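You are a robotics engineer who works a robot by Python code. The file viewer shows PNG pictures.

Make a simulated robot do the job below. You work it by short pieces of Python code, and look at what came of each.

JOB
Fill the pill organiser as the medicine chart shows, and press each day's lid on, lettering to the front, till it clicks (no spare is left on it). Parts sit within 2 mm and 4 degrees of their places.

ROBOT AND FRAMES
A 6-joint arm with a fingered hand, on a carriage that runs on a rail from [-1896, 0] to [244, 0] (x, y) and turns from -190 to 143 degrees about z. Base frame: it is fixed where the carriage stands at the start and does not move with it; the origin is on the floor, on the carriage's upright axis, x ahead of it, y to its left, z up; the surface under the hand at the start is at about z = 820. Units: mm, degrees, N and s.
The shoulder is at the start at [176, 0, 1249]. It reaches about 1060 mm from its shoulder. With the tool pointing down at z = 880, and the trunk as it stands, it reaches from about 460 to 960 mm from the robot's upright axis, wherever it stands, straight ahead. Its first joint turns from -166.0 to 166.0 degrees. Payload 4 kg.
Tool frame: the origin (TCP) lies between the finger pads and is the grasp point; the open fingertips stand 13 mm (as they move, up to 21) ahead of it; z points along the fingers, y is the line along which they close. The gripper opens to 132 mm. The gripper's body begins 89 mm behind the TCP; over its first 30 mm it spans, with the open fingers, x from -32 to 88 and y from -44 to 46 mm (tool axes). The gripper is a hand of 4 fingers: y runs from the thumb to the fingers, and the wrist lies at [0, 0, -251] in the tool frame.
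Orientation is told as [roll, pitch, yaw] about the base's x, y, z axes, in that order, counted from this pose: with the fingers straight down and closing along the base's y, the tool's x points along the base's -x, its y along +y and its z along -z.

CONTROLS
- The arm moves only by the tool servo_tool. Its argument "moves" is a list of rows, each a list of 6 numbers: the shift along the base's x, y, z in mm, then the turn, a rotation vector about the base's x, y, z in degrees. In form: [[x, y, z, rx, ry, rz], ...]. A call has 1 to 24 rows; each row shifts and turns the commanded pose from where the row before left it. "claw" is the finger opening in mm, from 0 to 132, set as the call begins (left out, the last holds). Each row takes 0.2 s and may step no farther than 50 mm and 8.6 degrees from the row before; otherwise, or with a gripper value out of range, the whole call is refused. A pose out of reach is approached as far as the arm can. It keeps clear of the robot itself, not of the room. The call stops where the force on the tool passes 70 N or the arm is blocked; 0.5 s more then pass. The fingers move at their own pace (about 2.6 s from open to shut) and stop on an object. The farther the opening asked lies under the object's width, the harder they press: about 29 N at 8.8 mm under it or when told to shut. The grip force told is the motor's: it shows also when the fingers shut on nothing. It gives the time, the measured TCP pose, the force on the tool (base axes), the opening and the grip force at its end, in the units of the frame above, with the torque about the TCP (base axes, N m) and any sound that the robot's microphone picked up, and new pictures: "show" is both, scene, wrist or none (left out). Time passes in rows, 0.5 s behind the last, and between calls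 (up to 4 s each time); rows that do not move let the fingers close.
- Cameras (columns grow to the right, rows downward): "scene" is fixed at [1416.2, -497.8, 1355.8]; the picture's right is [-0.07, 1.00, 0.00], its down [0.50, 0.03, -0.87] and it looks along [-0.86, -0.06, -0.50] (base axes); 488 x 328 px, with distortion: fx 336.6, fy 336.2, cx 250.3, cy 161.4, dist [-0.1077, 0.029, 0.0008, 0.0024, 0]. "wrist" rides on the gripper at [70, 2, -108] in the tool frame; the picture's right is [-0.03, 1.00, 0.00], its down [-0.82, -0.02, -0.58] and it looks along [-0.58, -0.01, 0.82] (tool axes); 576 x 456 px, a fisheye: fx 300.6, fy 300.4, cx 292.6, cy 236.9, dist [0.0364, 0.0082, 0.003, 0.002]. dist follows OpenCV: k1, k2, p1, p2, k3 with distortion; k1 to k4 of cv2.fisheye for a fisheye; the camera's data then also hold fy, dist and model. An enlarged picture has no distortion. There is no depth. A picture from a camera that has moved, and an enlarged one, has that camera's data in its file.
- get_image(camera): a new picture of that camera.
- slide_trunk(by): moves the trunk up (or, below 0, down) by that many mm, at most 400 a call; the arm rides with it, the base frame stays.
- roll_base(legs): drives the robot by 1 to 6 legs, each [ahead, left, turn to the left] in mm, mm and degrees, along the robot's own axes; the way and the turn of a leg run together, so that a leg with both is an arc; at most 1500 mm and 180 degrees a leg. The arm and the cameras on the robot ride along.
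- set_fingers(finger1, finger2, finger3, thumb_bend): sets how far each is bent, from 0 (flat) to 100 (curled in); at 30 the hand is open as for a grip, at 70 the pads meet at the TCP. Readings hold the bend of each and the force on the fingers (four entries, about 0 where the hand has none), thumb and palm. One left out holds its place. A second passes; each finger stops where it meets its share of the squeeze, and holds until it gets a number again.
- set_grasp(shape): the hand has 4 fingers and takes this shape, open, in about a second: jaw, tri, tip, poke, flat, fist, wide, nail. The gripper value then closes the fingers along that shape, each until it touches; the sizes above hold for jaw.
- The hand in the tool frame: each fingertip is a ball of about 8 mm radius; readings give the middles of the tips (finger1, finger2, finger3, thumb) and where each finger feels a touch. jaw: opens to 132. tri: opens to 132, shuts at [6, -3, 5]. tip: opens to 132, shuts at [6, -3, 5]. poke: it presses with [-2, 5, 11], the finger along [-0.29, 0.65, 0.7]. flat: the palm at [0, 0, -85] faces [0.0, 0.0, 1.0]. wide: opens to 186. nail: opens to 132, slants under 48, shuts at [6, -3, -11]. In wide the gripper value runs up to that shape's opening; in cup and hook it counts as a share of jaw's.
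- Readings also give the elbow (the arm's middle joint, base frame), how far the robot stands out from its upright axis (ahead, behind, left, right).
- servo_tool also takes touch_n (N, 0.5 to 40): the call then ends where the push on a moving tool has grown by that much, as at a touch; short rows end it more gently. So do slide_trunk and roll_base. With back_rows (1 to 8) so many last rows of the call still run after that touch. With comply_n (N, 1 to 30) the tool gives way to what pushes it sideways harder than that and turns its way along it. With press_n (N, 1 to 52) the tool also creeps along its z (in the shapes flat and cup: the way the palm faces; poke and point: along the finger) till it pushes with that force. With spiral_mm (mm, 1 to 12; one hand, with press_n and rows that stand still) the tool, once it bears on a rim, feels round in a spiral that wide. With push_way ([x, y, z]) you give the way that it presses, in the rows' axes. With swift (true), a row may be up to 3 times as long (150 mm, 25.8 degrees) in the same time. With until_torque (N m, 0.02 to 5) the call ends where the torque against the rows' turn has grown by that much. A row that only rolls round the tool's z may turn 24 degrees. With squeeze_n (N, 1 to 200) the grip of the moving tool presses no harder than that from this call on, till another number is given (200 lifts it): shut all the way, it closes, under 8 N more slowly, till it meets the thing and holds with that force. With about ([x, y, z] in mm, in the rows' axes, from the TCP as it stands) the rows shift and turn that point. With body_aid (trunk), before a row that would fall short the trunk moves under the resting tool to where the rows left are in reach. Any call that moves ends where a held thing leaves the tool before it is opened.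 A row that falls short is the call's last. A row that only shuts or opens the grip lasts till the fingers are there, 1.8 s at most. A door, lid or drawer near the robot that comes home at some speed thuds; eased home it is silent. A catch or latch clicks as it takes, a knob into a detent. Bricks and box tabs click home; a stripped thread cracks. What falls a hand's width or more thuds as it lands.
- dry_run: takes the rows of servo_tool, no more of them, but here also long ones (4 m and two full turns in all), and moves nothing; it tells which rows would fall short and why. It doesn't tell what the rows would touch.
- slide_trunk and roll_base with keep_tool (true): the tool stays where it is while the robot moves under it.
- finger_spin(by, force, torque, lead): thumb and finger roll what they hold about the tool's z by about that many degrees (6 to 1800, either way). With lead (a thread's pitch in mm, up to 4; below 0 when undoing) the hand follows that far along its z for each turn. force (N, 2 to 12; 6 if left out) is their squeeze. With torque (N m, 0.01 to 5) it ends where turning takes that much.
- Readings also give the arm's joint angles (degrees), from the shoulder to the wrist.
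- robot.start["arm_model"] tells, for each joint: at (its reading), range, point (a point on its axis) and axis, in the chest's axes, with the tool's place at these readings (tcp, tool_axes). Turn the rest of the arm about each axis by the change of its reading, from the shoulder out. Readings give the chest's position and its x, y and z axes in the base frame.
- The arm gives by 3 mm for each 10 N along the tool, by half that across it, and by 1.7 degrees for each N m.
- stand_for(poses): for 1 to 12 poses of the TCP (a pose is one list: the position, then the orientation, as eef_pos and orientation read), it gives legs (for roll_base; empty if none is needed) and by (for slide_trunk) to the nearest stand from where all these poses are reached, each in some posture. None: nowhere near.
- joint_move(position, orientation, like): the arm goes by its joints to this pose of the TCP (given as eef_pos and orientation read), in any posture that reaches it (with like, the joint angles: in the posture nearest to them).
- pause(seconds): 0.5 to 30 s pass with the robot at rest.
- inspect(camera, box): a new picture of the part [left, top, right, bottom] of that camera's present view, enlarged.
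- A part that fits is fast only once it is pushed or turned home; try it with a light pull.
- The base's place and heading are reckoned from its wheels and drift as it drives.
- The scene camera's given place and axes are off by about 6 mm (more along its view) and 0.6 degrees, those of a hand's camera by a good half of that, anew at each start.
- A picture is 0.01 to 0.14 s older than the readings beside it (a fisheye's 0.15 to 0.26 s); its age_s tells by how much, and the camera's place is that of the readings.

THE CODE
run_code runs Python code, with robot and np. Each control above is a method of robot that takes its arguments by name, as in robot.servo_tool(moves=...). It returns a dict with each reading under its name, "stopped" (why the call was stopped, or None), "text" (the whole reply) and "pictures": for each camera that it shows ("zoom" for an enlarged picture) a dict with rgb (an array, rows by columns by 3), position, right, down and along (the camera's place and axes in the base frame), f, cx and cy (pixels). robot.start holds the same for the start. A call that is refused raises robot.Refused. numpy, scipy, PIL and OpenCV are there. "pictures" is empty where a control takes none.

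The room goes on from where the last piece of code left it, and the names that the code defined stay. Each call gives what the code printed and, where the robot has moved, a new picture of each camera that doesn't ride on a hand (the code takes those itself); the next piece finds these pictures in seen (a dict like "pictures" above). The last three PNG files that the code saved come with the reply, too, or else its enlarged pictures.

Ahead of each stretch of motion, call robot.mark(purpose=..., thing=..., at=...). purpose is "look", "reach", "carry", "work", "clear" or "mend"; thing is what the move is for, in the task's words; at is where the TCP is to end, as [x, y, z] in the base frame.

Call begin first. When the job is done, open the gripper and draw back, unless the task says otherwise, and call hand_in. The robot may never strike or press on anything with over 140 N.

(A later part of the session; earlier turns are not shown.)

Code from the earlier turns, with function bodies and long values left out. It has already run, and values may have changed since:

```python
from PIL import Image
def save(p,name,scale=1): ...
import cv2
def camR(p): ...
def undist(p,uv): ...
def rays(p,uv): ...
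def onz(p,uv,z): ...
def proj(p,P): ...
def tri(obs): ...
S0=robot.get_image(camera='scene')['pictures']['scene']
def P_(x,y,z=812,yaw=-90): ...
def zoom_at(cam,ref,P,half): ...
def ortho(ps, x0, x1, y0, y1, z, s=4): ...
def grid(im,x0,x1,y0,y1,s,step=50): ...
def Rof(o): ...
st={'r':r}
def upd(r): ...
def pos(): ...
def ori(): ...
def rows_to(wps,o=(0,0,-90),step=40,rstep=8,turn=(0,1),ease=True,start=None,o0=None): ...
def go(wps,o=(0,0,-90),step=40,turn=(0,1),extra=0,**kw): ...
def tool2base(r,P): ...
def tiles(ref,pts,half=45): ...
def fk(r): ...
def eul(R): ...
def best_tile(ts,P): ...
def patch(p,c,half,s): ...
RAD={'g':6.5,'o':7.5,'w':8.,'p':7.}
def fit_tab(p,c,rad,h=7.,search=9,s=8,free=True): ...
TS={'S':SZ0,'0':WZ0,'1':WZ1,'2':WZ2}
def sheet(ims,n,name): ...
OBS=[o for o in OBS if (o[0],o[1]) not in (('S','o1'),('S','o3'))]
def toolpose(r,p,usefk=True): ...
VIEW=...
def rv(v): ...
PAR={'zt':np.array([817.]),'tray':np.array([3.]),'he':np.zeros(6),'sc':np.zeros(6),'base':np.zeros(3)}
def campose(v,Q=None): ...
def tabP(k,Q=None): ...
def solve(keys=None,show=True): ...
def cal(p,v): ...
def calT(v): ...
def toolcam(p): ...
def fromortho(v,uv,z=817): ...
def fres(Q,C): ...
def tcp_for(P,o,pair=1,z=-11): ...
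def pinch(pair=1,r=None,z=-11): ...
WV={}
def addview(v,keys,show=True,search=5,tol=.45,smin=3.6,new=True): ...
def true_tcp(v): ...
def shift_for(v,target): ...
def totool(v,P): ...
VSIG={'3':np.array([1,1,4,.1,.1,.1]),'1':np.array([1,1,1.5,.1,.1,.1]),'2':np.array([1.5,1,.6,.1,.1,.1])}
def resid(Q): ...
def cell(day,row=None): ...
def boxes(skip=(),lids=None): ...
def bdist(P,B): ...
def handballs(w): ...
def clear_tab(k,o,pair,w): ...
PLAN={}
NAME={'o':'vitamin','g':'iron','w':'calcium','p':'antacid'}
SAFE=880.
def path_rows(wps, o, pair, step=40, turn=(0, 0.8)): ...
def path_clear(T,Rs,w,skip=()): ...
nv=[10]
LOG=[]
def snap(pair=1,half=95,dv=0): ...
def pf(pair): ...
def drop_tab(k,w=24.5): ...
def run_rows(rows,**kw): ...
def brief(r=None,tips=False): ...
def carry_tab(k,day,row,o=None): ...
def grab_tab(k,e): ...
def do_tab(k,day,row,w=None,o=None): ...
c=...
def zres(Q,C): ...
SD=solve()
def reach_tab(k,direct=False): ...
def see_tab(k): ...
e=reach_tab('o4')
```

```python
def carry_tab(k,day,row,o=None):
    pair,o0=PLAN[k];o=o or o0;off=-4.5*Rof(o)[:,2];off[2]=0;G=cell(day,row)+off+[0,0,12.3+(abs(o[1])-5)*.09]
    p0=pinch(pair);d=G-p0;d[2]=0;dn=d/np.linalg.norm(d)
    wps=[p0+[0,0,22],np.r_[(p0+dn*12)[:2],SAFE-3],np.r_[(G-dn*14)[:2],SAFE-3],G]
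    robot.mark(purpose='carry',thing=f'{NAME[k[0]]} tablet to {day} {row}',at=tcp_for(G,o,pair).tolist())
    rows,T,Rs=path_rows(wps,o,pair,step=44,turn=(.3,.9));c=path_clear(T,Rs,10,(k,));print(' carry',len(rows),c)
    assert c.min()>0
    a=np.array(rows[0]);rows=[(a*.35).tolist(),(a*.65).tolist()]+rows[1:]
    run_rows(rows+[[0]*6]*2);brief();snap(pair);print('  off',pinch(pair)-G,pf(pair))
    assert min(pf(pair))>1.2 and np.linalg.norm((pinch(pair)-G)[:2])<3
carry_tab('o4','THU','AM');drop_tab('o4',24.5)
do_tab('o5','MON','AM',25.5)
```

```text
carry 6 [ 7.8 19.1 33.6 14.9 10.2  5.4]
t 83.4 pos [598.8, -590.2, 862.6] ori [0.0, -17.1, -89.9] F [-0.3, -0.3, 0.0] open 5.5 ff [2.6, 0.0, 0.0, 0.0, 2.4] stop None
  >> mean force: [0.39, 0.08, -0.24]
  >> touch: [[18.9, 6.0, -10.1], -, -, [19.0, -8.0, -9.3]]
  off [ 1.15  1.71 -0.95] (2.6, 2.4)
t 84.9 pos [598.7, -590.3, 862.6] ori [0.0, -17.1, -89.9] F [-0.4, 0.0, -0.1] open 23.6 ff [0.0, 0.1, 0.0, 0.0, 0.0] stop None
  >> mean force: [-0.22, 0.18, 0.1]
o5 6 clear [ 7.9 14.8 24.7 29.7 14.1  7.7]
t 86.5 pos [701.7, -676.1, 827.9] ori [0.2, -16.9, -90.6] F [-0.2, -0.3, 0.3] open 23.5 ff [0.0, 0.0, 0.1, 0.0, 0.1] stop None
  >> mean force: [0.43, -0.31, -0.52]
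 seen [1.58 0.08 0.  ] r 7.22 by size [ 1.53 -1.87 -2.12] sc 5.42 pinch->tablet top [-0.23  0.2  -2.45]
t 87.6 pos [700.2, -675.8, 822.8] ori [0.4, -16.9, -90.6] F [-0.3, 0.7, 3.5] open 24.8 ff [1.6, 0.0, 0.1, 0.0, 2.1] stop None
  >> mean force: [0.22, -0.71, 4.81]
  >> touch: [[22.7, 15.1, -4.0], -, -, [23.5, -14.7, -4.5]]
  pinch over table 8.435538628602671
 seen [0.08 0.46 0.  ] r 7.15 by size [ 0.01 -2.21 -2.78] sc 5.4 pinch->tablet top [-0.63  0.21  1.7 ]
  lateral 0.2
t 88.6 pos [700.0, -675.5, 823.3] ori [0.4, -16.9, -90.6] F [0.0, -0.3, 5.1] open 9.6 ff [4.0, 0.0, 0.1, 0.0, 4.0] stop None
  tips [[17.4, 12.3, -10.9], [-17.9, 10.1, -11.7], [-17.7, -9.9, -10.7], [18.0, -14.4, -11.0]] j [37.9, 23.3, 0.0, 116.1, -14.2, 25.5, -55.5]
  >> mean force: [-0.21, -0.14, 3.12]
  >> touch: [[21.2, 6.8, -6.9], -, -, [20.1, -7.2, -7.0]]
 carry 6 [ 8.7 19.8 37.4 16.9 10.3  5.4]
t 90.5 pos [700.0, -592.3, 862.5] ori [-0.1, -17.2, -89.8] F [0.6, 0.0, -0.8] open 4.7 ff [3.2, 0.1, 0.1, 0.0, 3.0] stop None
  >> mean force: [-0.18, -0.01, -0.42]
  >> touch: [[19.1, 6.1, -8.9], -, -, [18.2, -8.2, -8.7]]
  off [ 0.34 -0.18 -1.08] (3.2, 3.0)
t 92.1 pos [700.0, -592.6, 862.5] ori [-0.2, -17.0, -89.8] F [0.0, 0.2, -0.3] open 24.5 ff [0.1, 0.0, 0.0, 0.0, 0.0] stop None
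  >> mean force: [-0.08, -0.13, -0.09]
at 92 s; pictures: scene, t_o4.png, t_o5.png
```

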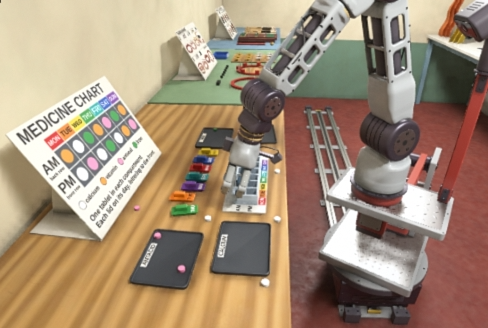

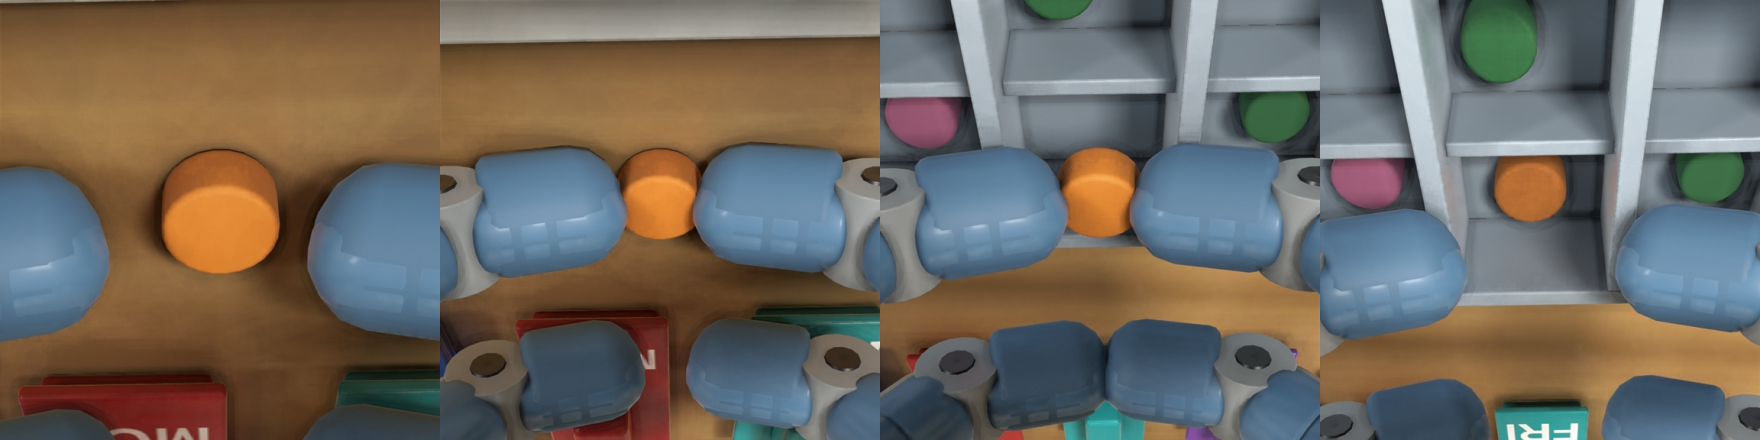

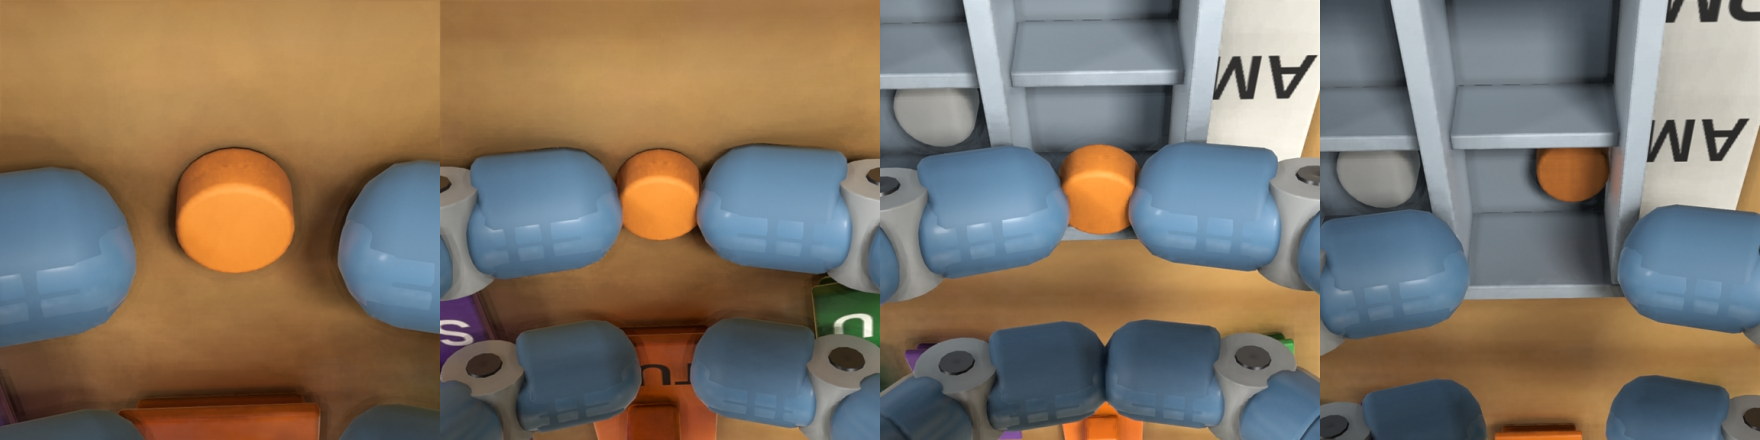

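```python
do_tab('w3','MON','PM',23,o=(0,-10,-90))
PLAN['p2']=(1,(0,-5,-78));print(clear_tab('p2',PLAN['p2'][1],1,23))
e=reach_tab('p2');grab_tab('p2',e);carry_tab('p2','TUE','PM',(0,-5,-88));drop_tab('p2',25.5)
```

```text
w3 6 clear [ 7.6 14.2 21.7 26.3 12.   6.8]
t 94.1 pos [776.6, -663.2, 829.8] ori [0.1, -17.0, -94.9] F [-0.3, -0.5, -0.2] open 24.4 ff [0.1, 0.0, 0.0, 0.1, 0.0] stop None
  >> mean force: [-0.1, 0.02, -0.04]
 seen [ 0.82 -0.88  0.  ] r 7.88 by size [ 0.79 -1.13 -0.27] sc 4.99 pinch->tablet top [ 0.31 -0.83 -3.38]
t 95.3 pos [776.4, -663.7, 823.4] ori [0.1, -16.8, -94.9] F [1.5, 1.3, 4.8] open 25.6 ff [2.0, 0.0, 0.0, 0.0, 2.4] stop None
  >> mean force: [0.0, 0.81, 5.2]
  >> touch: [[23.0, 15.2, -3.3], -, -, [23.4, -14.8, -2.5]]
  pinch over table 9.07141126329634
 seen [0.73 0.88 0.  ] r 7.8 by size [ 0.62 -0.09 -1.01] sc 5.28 pinch->tablet top [-0.2   0.66  2.29]
  lateral 0.64
t 96.3 pos [776.6, -662.9, 823.1] ori [0.2, -17.0, -94.9] F [0.0, 0.4, 2.1] open 12.0 ff [1.3, 0.1, 0.1, 0.0, 1.5] stop None
  tips [[17.1, 13.9, -11.7], [-17.5, 10.4, -10.5], [-18.5, -10.1, -11.0], [18.3, -15.7, -12.2]] j [28.6, 26.1, 0.0, 111.4, -19.9, 30.1, -37.6]
  >> mean force: [-0.08, 0.31, 3.11]
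  >> touch: [[22.3, 7.6, -6.1], -, -, [21.9, -10.0, -6.5]]
 carry 7 [ 7.  19.4 35.3 17.1 13.9 10.3  5.2]
t 98.7 pos [699.5, -563.4, 859.0] ori [-0.3, -10.2, -90.1] F [-0.2, 0.0, 0.9] open 4.2 ff [2.9, 0.1, 0.0, 0.0, 2.9] stop None
  >> mean force: [0.09, -0.04, -0.06]
  >> touch: [[20.8, 7.5, -3.6], -, -, [21.6, -7.6, -2.8]]
  off [-0.08 -1.93 -1.5 ] (2.9, 2.9)
t 100.1 pos [699.5, -563.4, 859.0] ori [-0.3, -10.2, -90.1] F [-0.4, -0.2, 0.8] open 20.4 ff [0.0, 0.0, 0.0, 0.0, 0.1] stop None
  >> mean force: [-0.23, -0.11, 0.08]
1.0127260794470008
p2 9 clear [ 7.4 15.3 22.2 40.9 40.9 39.6 26.8 12.5  6.4]
t 102.4 pos [948.2, -685.1, 828.6] ori [0.2, -4.8, -77.7] F [-0.7, 0.0, 0.2] open 20.5 ff [0.0, 0.1, 0.0, 0.0, 0.0] stop None
  >> mean force: [0.05, 0.23, -0.36]
 seen [0.26 1.95 0.  ] r 6.81 by size [ 0.51  0.75 -2.07] sc 6.13 pinch->tablet top [ 0.81  0.13 -3.11]
t 103.6 pos [950.0, -687.4, 823.3] ori [0.2, -4.7, -77.7] F [1.1, 0.0, 3.9] open 22.7 ff [1.7, 0.1, 0.0, 0.0, 1.6] stop None
  >> mean force: [0.03, -0.13, 3.82]
  >> touch: [[23.1, 14.1, -3.0], -, -, [23.1, -13.6, -3.1]]
  pinch over table 9.183396435235068
 seen [0.96 0.97 0.  ] r 6.83 by size [ 1.15  0.   -1.59] sc 6.05 pinch->tablet top [0.11 0.26 2.71]
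  lateral 0.23
t 104.5 pos [949.8, -687.4, 822.9] ori [0.2, -4.7, -77.7] F [-0.2, 0.3, 2.7] open 9.5 ff [1.2, 0.0, 0.1, 0.0, 1.3] stop None
  tips [[18.4, 12.2, -11.3], [-18.2, 9.3, -10.7], [-18.3, -8.7, -11.2], [17.9, -14.7, -11.1]] j [20.0, 43.2, 0.0, 77.8, -2.4, 54.8, -61.0]
  >> mean force: [-0.45, -0.17, 3.01]
  >> touch: [[21.9, 7.9, -5.1], -, -, [21.8, -9.0, -4.3]]
 carry 11 [ 7.3 17.3 32.3 40.3 40.8 40.3 26.2 14.6 14.3 10.5  5. ]
t 107.5 pos [666.3, -560.5, 857.7] ori [-0.3, -5.3, -87.9] F [-0.9, -0.7, 0.0] open 4.8 ff [4.1, 0.0, 0.1, 0.0, 4.1] stop None
  >> mean force: [-0.24, -0.09, 0.23]
  >> touch: [[17.5, 6.6, -10.9], -, -, [18.9, -6.5, -10.4]]
  off [ 0.01  0.55 -0.7 ] (4.1, 4.1)
t 109.1 pos [666.5, -560.5, 857.7] ori [-0.3, -5.2, -87.9] F [-0.1, 0.2, 0.0] open 25.2 ff [0.1, 0.0, 0.0, 0.0, 0.0] stop None
  >> mean force: [0.14, -0.06, -0.12]
at 109 s; pictures: scene, t_w3.png, t_p2.png
```

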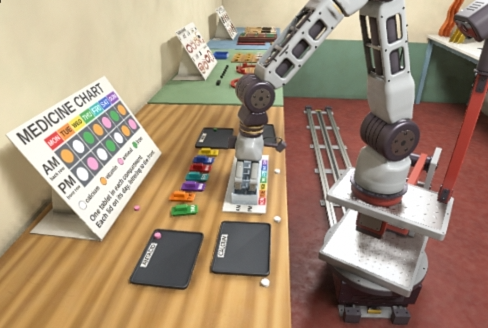

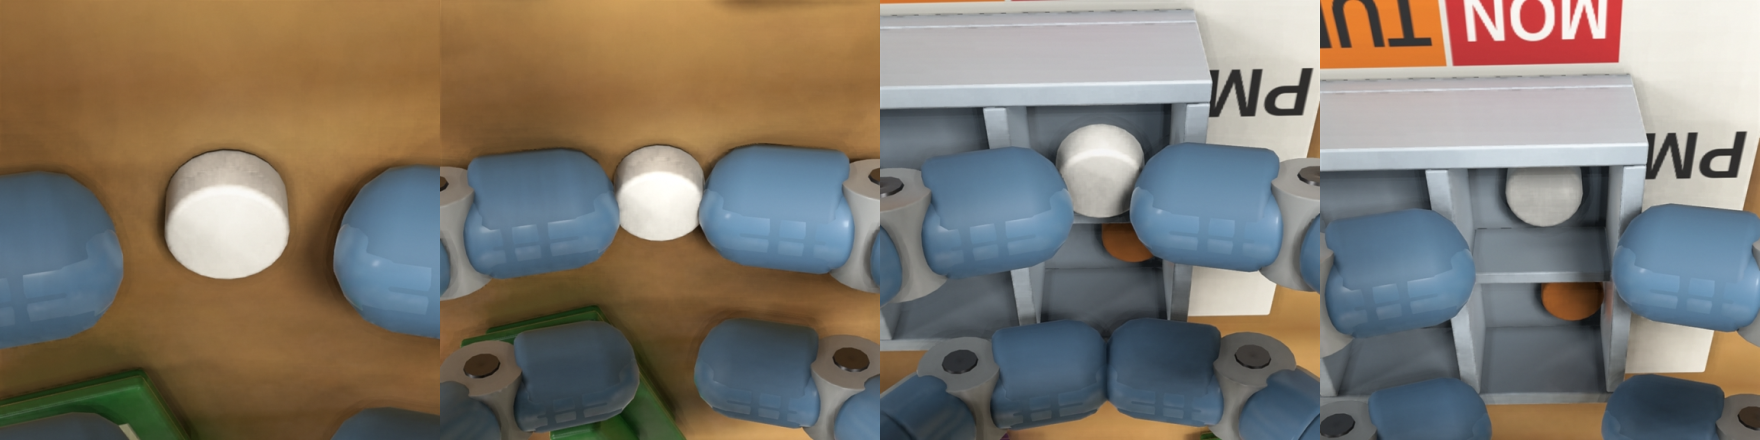

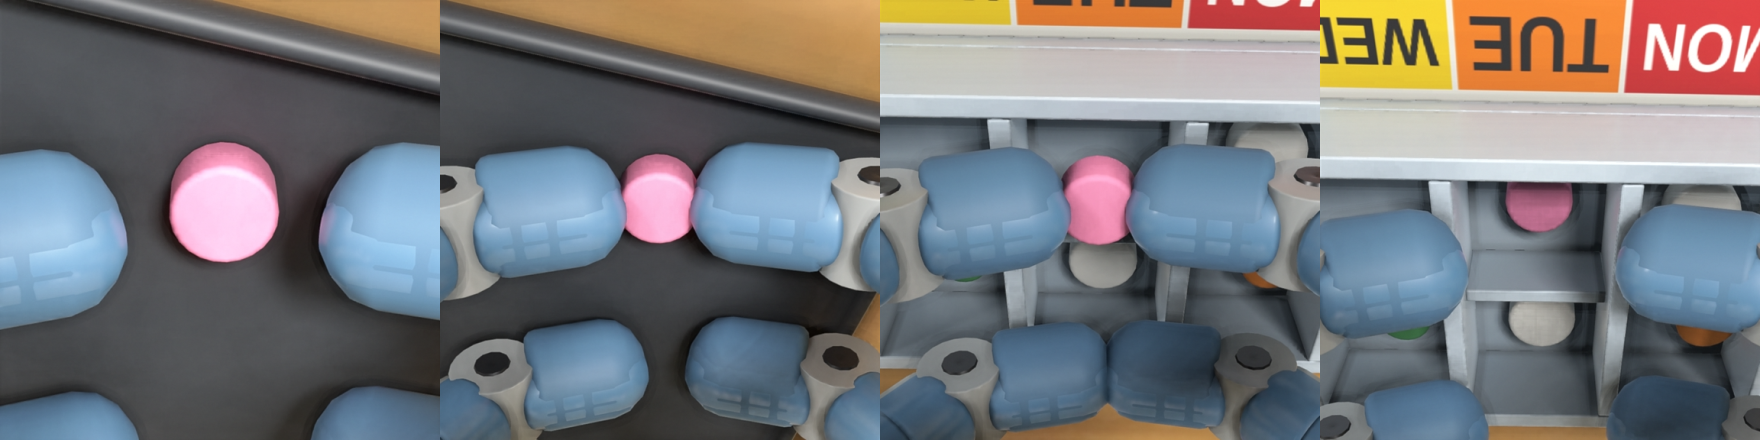

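```python
PLAN['p3']=(-1,(0,4,-90));print(clear_tab('p3',PLAN['p3'][1],-1,24))
def path_rows(wps,o,pair,step=40,turn=(0,.8),_f=path_rows): return _f(wps,o,pair,step,turn)
e=reach_tab('p3');sheet(st['vis']+[cv2.resize(st['fit'],(440,440))],2,'t.png')
```

```text
22.82275324283395
p3 9 clear [ 7.3 14.1 22.7 30.9 30.5 32.8 36.9 25.6 23.6]
t 111.4 pos [751.1, -815.8, 822.4] ori [0.0, 3.8, -90.3] F [0.0, -0.2, 0.0] open 25.3 ff [0.1, 0.0, 0.0, 0.0, 0.0] stop None
  >> mean force: [-0.13, -0.12, -0.23]
 seen [1.32 1.48 0.  ] r 6.78 by size [ 1.31 -0.53 -2.74] sc 5.4 pinch->tablet top [ 1.52 -0.09 -2.05]
at 111 s; pictures: scene, t.png
```

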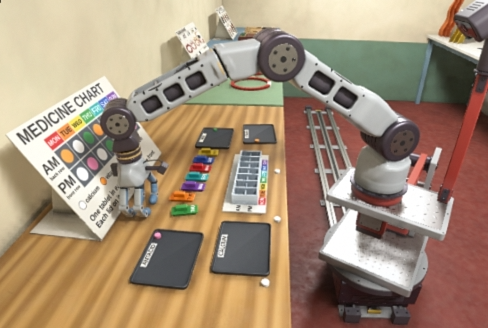

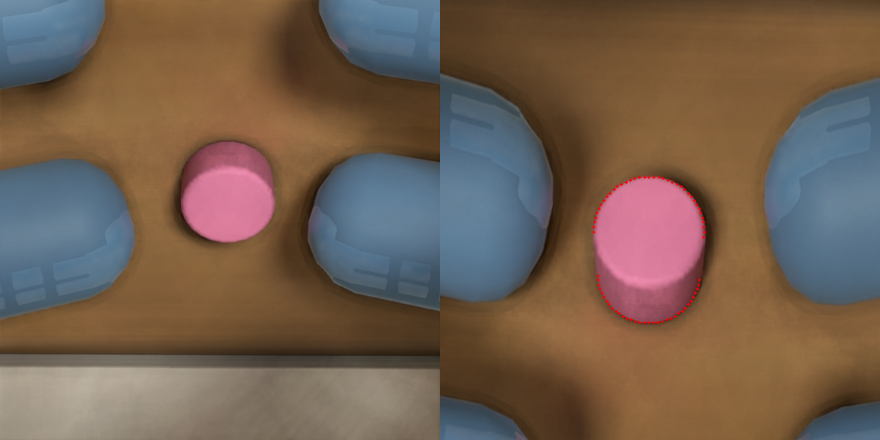

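```python
grab_tab('p3',e);sheet(st['vis'],2,'t.png')
carry_tab('p3','SUN','PM');drop_tab('p3',25.5)
```

```text
t 112.4 pos [754.3, -815.7, 817.9] ori [0.0, 4.1, -90.3] F [0.7, 1.0, 4.3] open 25.4 ff [0.0, 2.2, 1.8, 0.1, 0.0] stop None
  >> mean force: [0.41, 0.55, 2.62]
  >> touch: [-, [-23.3, 14.7, -4.9], [-22.9, -14.8, -3.6], -]
  pinch over table 7.928379788582788
 seen [1.77 0.3  0.  ] r 6.82 by size [ 1.74 -1.21 -1.97] sc 5.47 pinch->tablet top [-0.01 -0.57  2.83]
  lateral -0.57
t 114.4 pos [753.1, -816.7, 816.1] ori [0.0, 4.2, -90.3] F [-0.6, 0.3, 2.8] open 3.8 ff [0.1, 4.8, 5.0, 0.1, 0.0] stop None
  tips [[17.6, 4.7, -10.4], [-18.7, 13.3, -11.4], [-17.7, -12.4, -11.6], [18.3, -8.3, -10.5]] j [40.9, 51.1, 0.0, 63.1, 1.5, 69.7, -71.2]
  >> mean force: [-0.1, -0.4, 2.07]
  >> touch: [-, [-17.6, 8.0, -8.6], [-17.2, -7.4, -9.0], -]
 carry 13 [22.6 27.3 41.5 32.9 30.7 29.8 29.8 32.  17.6 16.3 14.3 10.7  4.9]
t 118.0 pos [495.9, -523.4, 858.0] ori [0.1, 4.1, -90.3] F [0.1, -0.7, 0.9] open 3.4 ff [0.0, 3.6, 3.6, 0.0, 0.0] stop None
  >> mean force: [-0.2, -0.17, 0.03]
  >> touch: [-, [-18.3, 5.7, -11.3], [-17.1, -5.7, -10.3], -]
  off [0.11 0.36 0.09] (3.6, 3.6)
t 119.2 pos [496.0, -523.6, 858.0] ori [0.1, 4.2, -90.3] F [0.4, 0.0, -0.2] open 24.9 ff [0.1, 0.0, 0.0, 0.0, 0.0] stop None
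  >> mean force: [-0.02, -0.02, -0.05]
at 119 s; pictures: scene, t.png, t_p3.png
```

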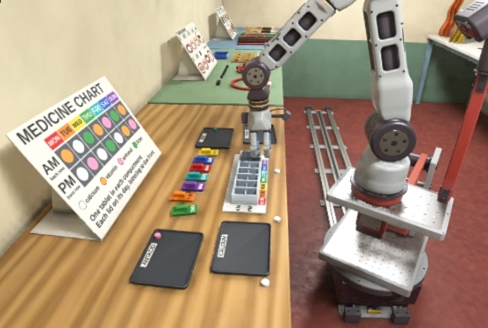

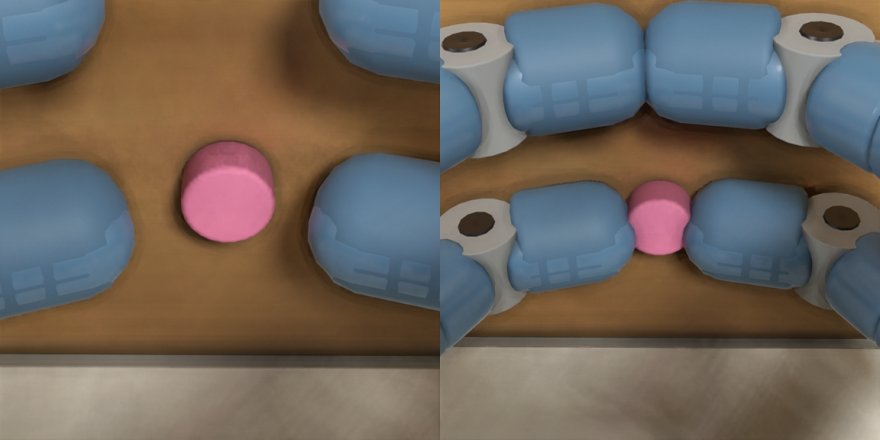

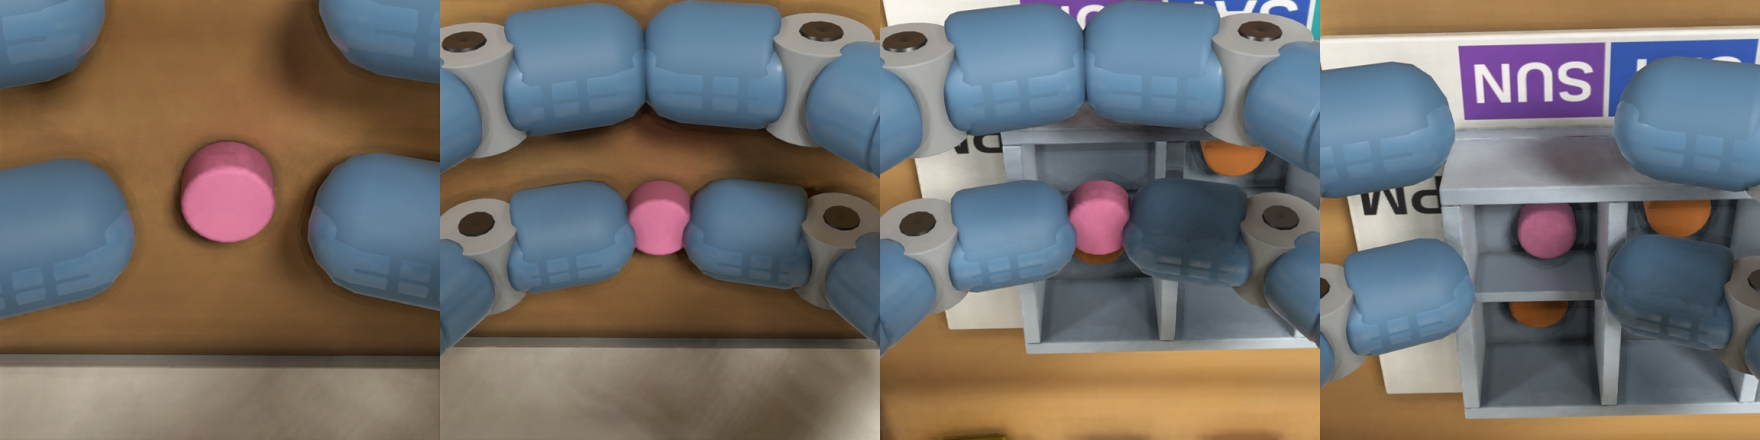

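```python
PLAN['w1']=(-1,(0,3,-90));PLAN['w2']=(-1,(0,3,-85));print(clear_tab('w2',PLAN['w2'][1],-1,25))
do_tab('w1','FRI','PM',25.5)
e=reach_tab('w2');grab_tab('w2',e);carry_tab('w2','WED','PM',(0,3,-90));drop_tab('w2',25.5)
```

```text
3.5511451754316683
w1 5 clear [ 8.3 14.7 26.9 21.6 18. ]
t 120.8 pos [542.6, -455.8, 823.1] ori [-0.1, 2.8, -89.7] F [-0.2, 0.0, 0.1] open 24.9 ff [0.0, 0.0, 0.0, 0.0, 0.0] stop None
  >> mean force: [-0.09, -0.13, -0.23]
 seen [-1.33  0.21  0.  ] r 7.75 by size [-1.36 -1.33 -2.02] sc 4.82 pinch->tablet top [-0.43 -0.77 -2.9 ]
t 122.1 pos [542.5, -458.0, 818.2] ori [0.0, 2.6, -89.6] F [0.0, 0.1, 1.3] open 25.5 ff [0.1, 0.9, 0.3, 0.0, 0.0] stop None
  >> mean force: [-0.04, 0.88, 3.44]
  >> touch: [-, [-22.6, 15.9, -3.2], [-23.3, -15.4, -3.1], -]
  pinch over table 8.715627655702178
 seen [-0.78 -0.09  0.  ] r 7.86 by size [-0.79 -0.47 -0.47] sc 4.79 pinch->tablet top [0.45 0.85 2.92]
  lateral 0.84
t 124.1 pos [543.4, -457.9, 817.6] ori [0.0, 2.6, -89.6] F [0.2, 0.3, 1.6] open 3.8 ff [0.0, 3.8, 3.6, 0.0, 0.0] stop None
  tips [[18.4, 4.2, -11.0], [-18.4, 12.8, -10.8], [-17.8, -14.8, -10.7], [18.1, -7.8, -11.1]] j [55.7, 5.6, 0.0, 143.0, 0.3, 34.0, -86.3]
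  >> mean force: [-0.1, 0.22, 1.33]
  >> touch: [-, [-18.0, 8.5, -10.7], [-18.1, -9.1, -9.1], -]
 carry 5 [16.3 23.2 20.4 10.9  4.9]
t 125.9 pos [563.7, -522.8, 856.4] ori [0.0, 3.0, -90.2] F [0.0, 0.6, 0.1] open 3.7 ff [0.0, 3.4, 3.4, 0.1, 0.0] stop None
  >> mean force: [0.15, -0.12, -0.29]
  >> touch: [-, [-17.8, 6.8, -10.7], [-16.7, -7.8, -11.3], -]
  off [-0.03  1.2  -1.07] (3.4, 3.4)
t 127.2 pos [563.6, -522.6, 856.5] ori [0.0, 3.0, -90.2] F [-1.3, -0.9, -0.7] open 24.0 ff [0.0, 0.0, 0.0, 0.1, 0.0] stop None
  >> mean force: [-0.01, -0.03, -0.14]
w2 8 clear [ 7.5 15.3 16.2 19.3 27.3 22.6  8.7  4.1]
t 129.2 pos [767.1, -456.5, 823.3] ori [0.3, 3.2, -84.9] F [0.0, 0.4, 0.1] open 24.0 ff [0.0, 0.1, 0.0, 0.1, 0.0] stop None
  >> mean force: [-0.4, 0.0, 0.41]
 seen [-0.27  1.53  0.  ] r 7.79 by size [-0.19  0.38 -1.55] sc 4.83 pinch->tablet top [-0.51  0.54 -2.49]
t 130.6 pos [765.9, -457.4, 817.5] ori [0.0, 3.0, -84.9] F [-0.3, 0.8, 4.0] open 25.0 ff [0.0, 1.7, 1.9, 0.0, 0.0] stop None
  >> mean force: [-0.8, 0.36, 2.73]
  >> touch: [-, [-22.0, 16.0, -2.9], [-23.4, -15.6, -3.1], -]
  pinch over table 7.8863628442580875
 seen [-0.25  1.    0.  ] r 7.81 by size [-0.18  0.05 -1.22] sc 4.72 pinch->tablet top [0.41 0.79 3.03]
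  lateral 0.75
t 132.4 pos [765.8, -457.7, 816.7] ori [0.2, 3.2, -84.9] F [-0.5, -0.5, 0.6] open 3.4 ff [0.1, 3.4, 3.3, 0.0, 0.0] stop None
  tips [[17.6, 4.6, -10.8], [-18.6, 12.9, -10.2], [-18.3, -14.8, -11.6], [17.5, -8.2, -10.7]] j [21.5, 14.6, 0.0, 129.7, 3.0, 38.3, -59.1]
  >> mean force: [0.07, -0.12, 1.19]
  >> touch: [-, [-18.2, 8.1, -9.9], [-16.3, -7.6, -10.4], -]
 carry 7 [ 3.1 12.8 32.3 18.8 14.4 10.8  4.9]
t 134.5 pos [632.1, -523.5, 858.6] ori [-0.3, 3.1, -89.9] F [0.0, -0.3, -0.9] open 3.1 ff [0.1, 3.4, 3.3, 0.0, 0.1] stop None
  >> mean force: [-0.31, -0.04, -0.07]
  >> touch: [-, [-18.7, 7.8, -11.1], [-16.5, -8.2, -11.3], -]
  off [0.52 0.62 1.1 ] (3.4, 3.3)
t 135.7 pos [632.3, -523.3, 858.6] ori [-0.3, 3.0, -90.0] F [-0.9, 0.4, 0.0] open 24.8 ff [0.1, 0.0, 0.0, 0.0, 0.1] stop None
  >> mean force: [0.09, 0.01, 0.01]
at 136 s; pictures: scene, t_w1.png, t_w2.png
```

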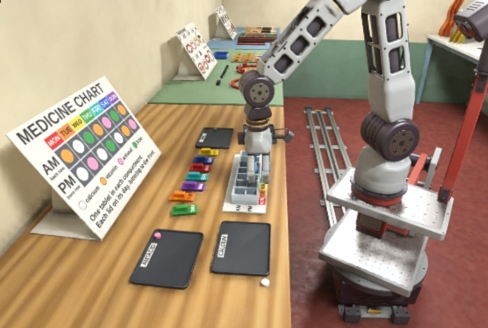

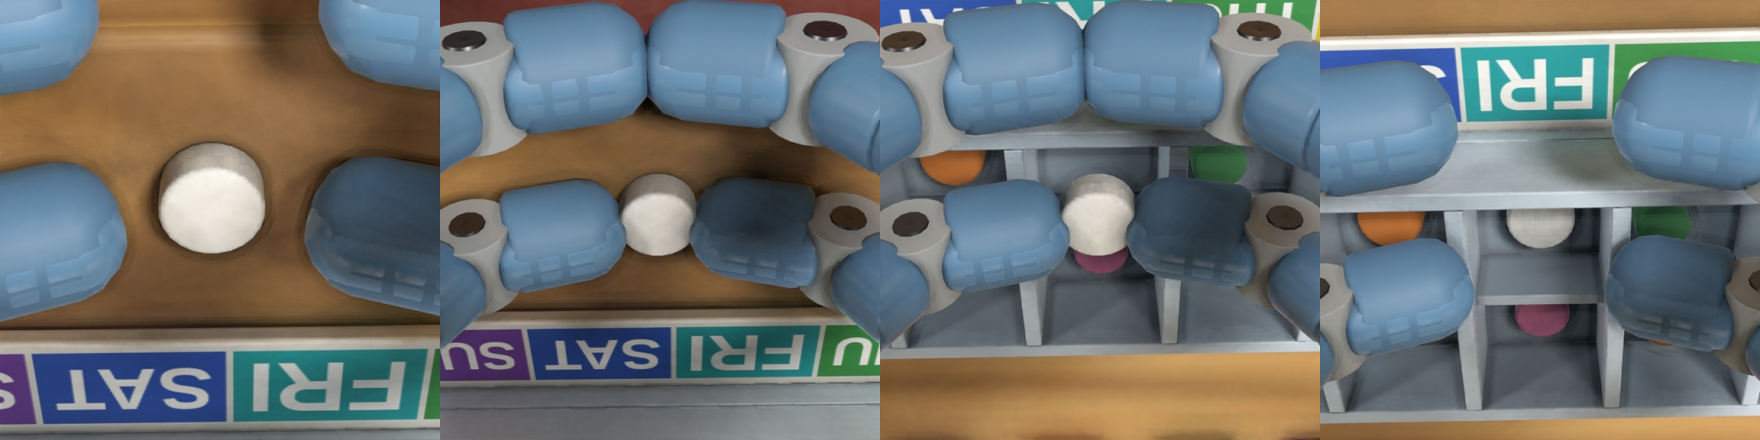

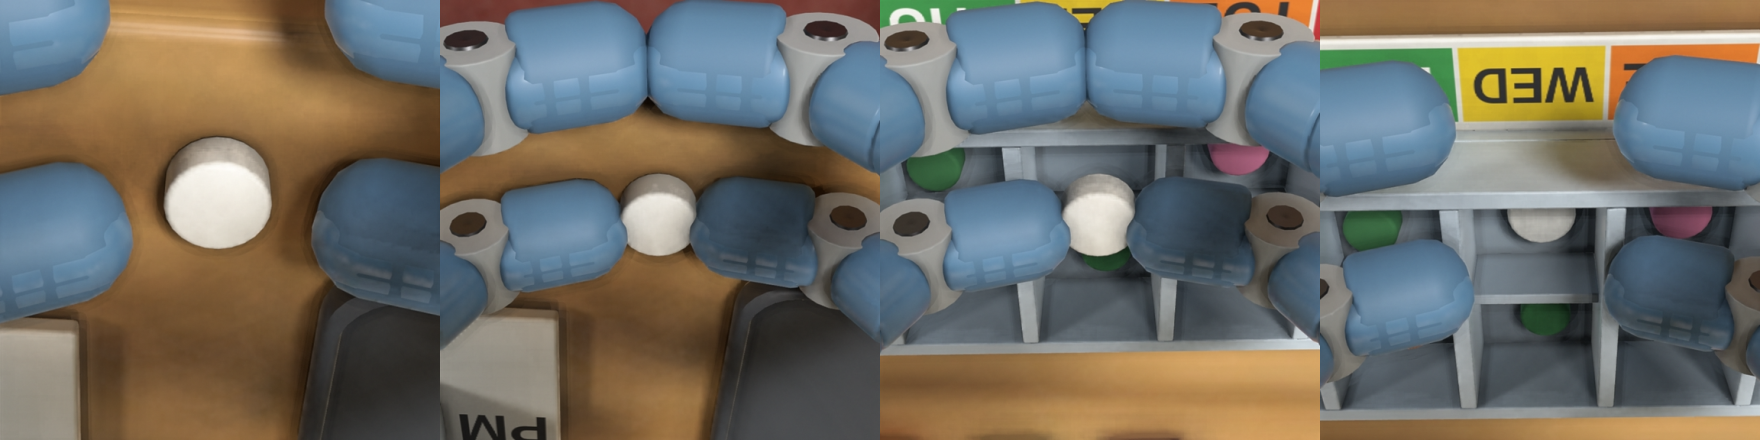

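```python
robot.mark(purpose='reach',thing='MON lid',at=[547,-715,840])
rows=rows_to([[625,-535,890],[598,-598,935]],o=(0,0,-90),step=45);run_rows(rows)
upd(robot.set_grasp(shape='jaw'));brief(tips=True)
W=addview('A',[],show=False);save(W,'w.png',2)
Wc=cal(W,'A');TS['A']=[zoom_at('wrist',Wc,[x,y,850],55) for x in (500,565,630,695) for y in (-540,-580)]+[zoom_at('wrist',Wc,[x,-708,827],45) for x in (450,500,550,600,650,700,750)]
Image.fromarray(grid(ortho(calT('A'),430,790,-770,-495,835,4),430,790,-770,-495,4)).save('o1.png')
```

```text
t 137.8 pos [596.8, -597.7, 934.2] ori [0.3, 0.0, -89.9] F [0.2, 0.5, -0.1] open 126.6 ff [0.1, 0.0, 0.0, 0.0, 0.0] stop None
  tips [[18.0, 72.9, 5.9], [-17.2, 72.7, 5.6], [-18.0, -72.9, 6.1], [18.5, -73.4, 4.8]] j [49.9, 9.7, 0.0, 114.1, 0.1, 56.3, -80.2]
at 138 s; pictures: scene, w.png, o1.png
```

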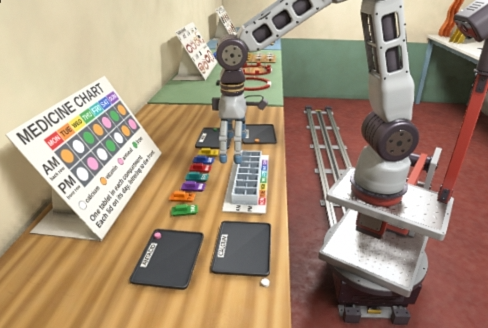

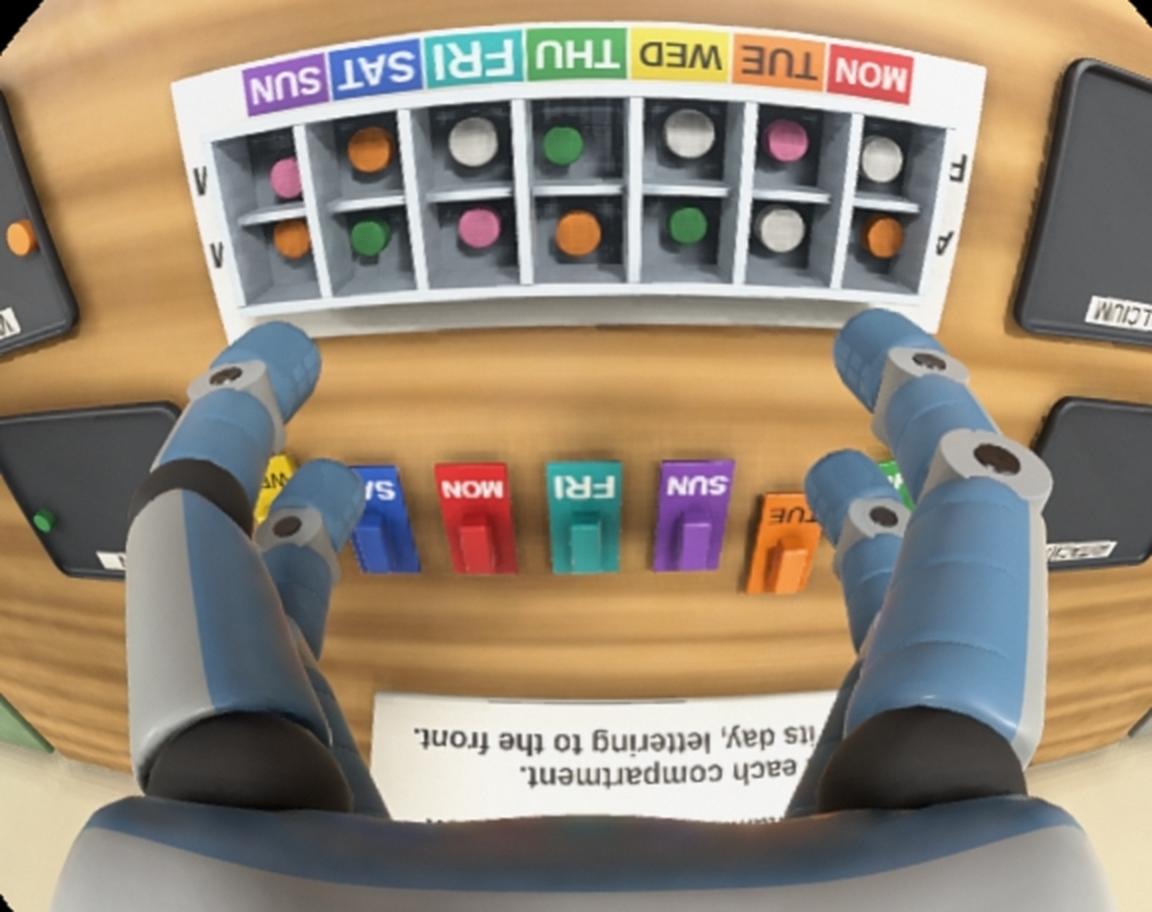

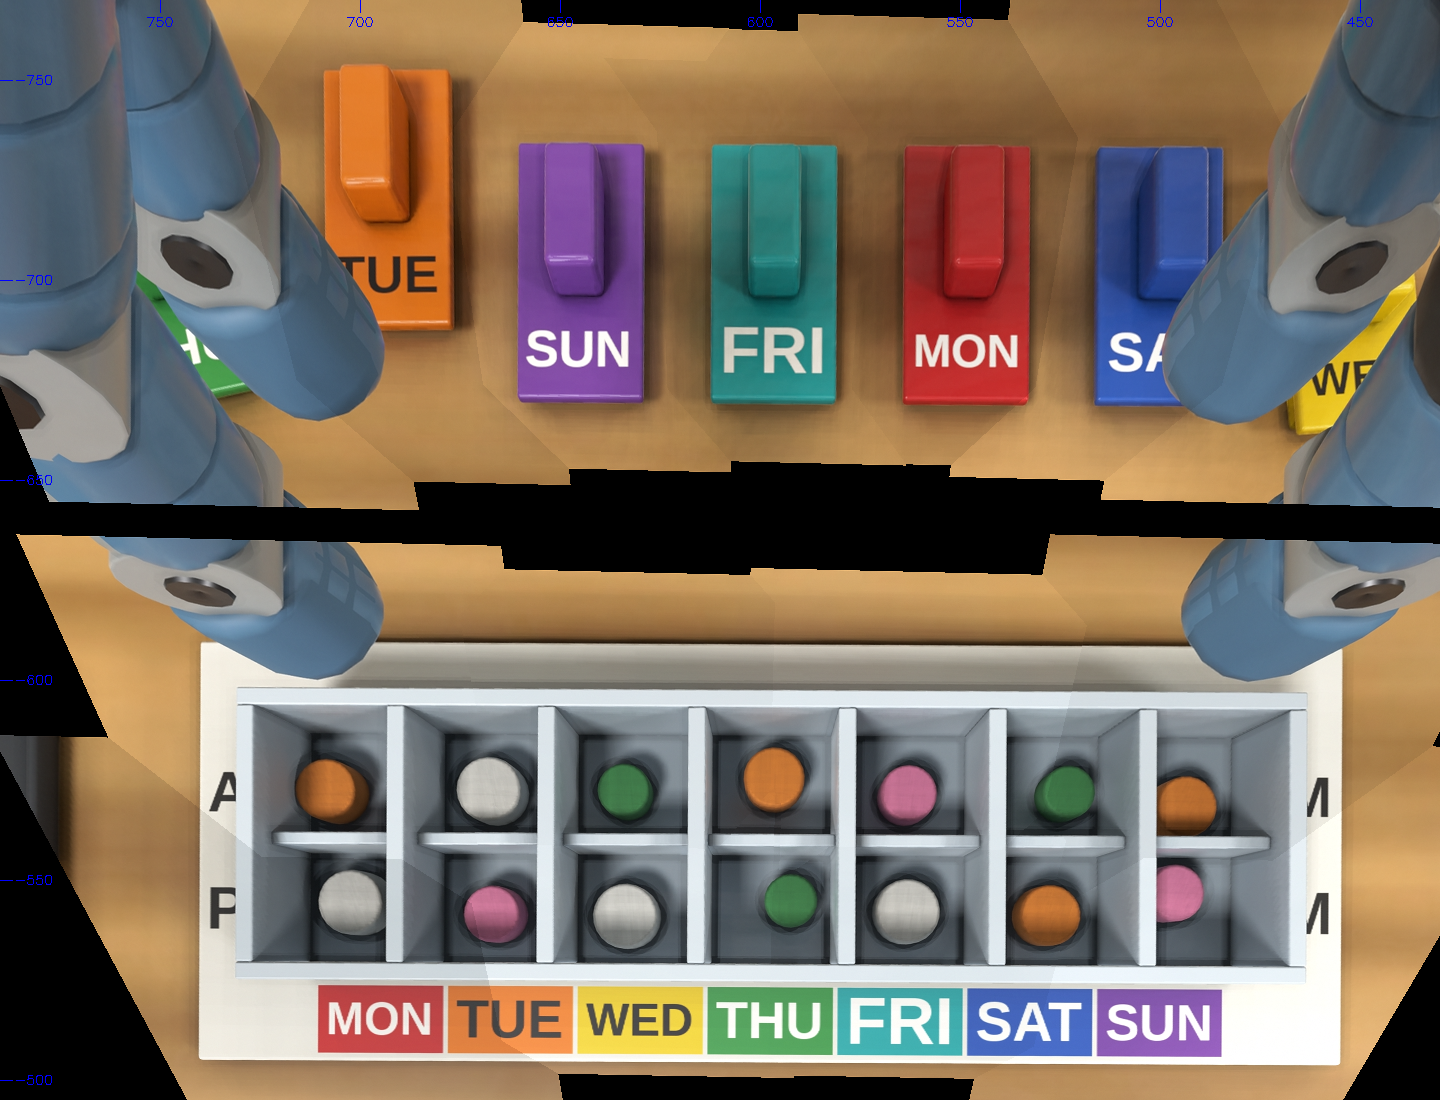

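```python
def vortho(p,x,y0,y1,z0,z1,s=12):
    ys=np.arange(y0,y1,1/s);zs=np.arange(z1,z0,-1/s);Y,Z=np.meshgrid(ys,zs);P=np.stack([np.full_like(Y,x),Y,Z],-1).reshape(-1,3)
    uv=proj(p,P).reshape(Y.shape+(2,)).astype(np.float32);im=cv2.remap(np.asarray(p['rgb']).astype(np.uint8),uv[...,0],uv[...,1],cv2.INTER_CUBIC)
    for z in range(int(z0),int(z1),2): v=int((z1-z)*s);cv2.line(im,(0,v),(14,v),(0,0,255),1);cv2.putText(im,str(z),(16,v+4),0,.4,(0,0,255),1)
    for y in range(int(np.ceil(y0/5)*5),int(y1),5): u=int((y-y0)*s);cv2.line(im,(u,0),(u,14),(0,0,255),1);cv2.putText(im,str(y),(u-18,26),0,.4,(0,0,255),1)
    return im
p=cal(zoom_at('scene',S0,[700,-725,827],27),'S')
Image.fromarray(vortho(p,713.8,-770,-685,812,850,14)).save('o2.png')
Image.fromarray(np.hstack([grid(ortho(calT('A'),572,622,-750,-665,826.7,12),572,622,-750,-665,12,5),grid(ortho(calT('A'),572,622,-600,-515,854.7,12),572,622,-600,-515,12,5)])).save('o1.png')
p=zoom_at('wrist',Wc,[597,-700,827],40);save(p,'z1.png',2)
```

```text
at 138 s; pictures: o2.png, o1.png, z1.png
```

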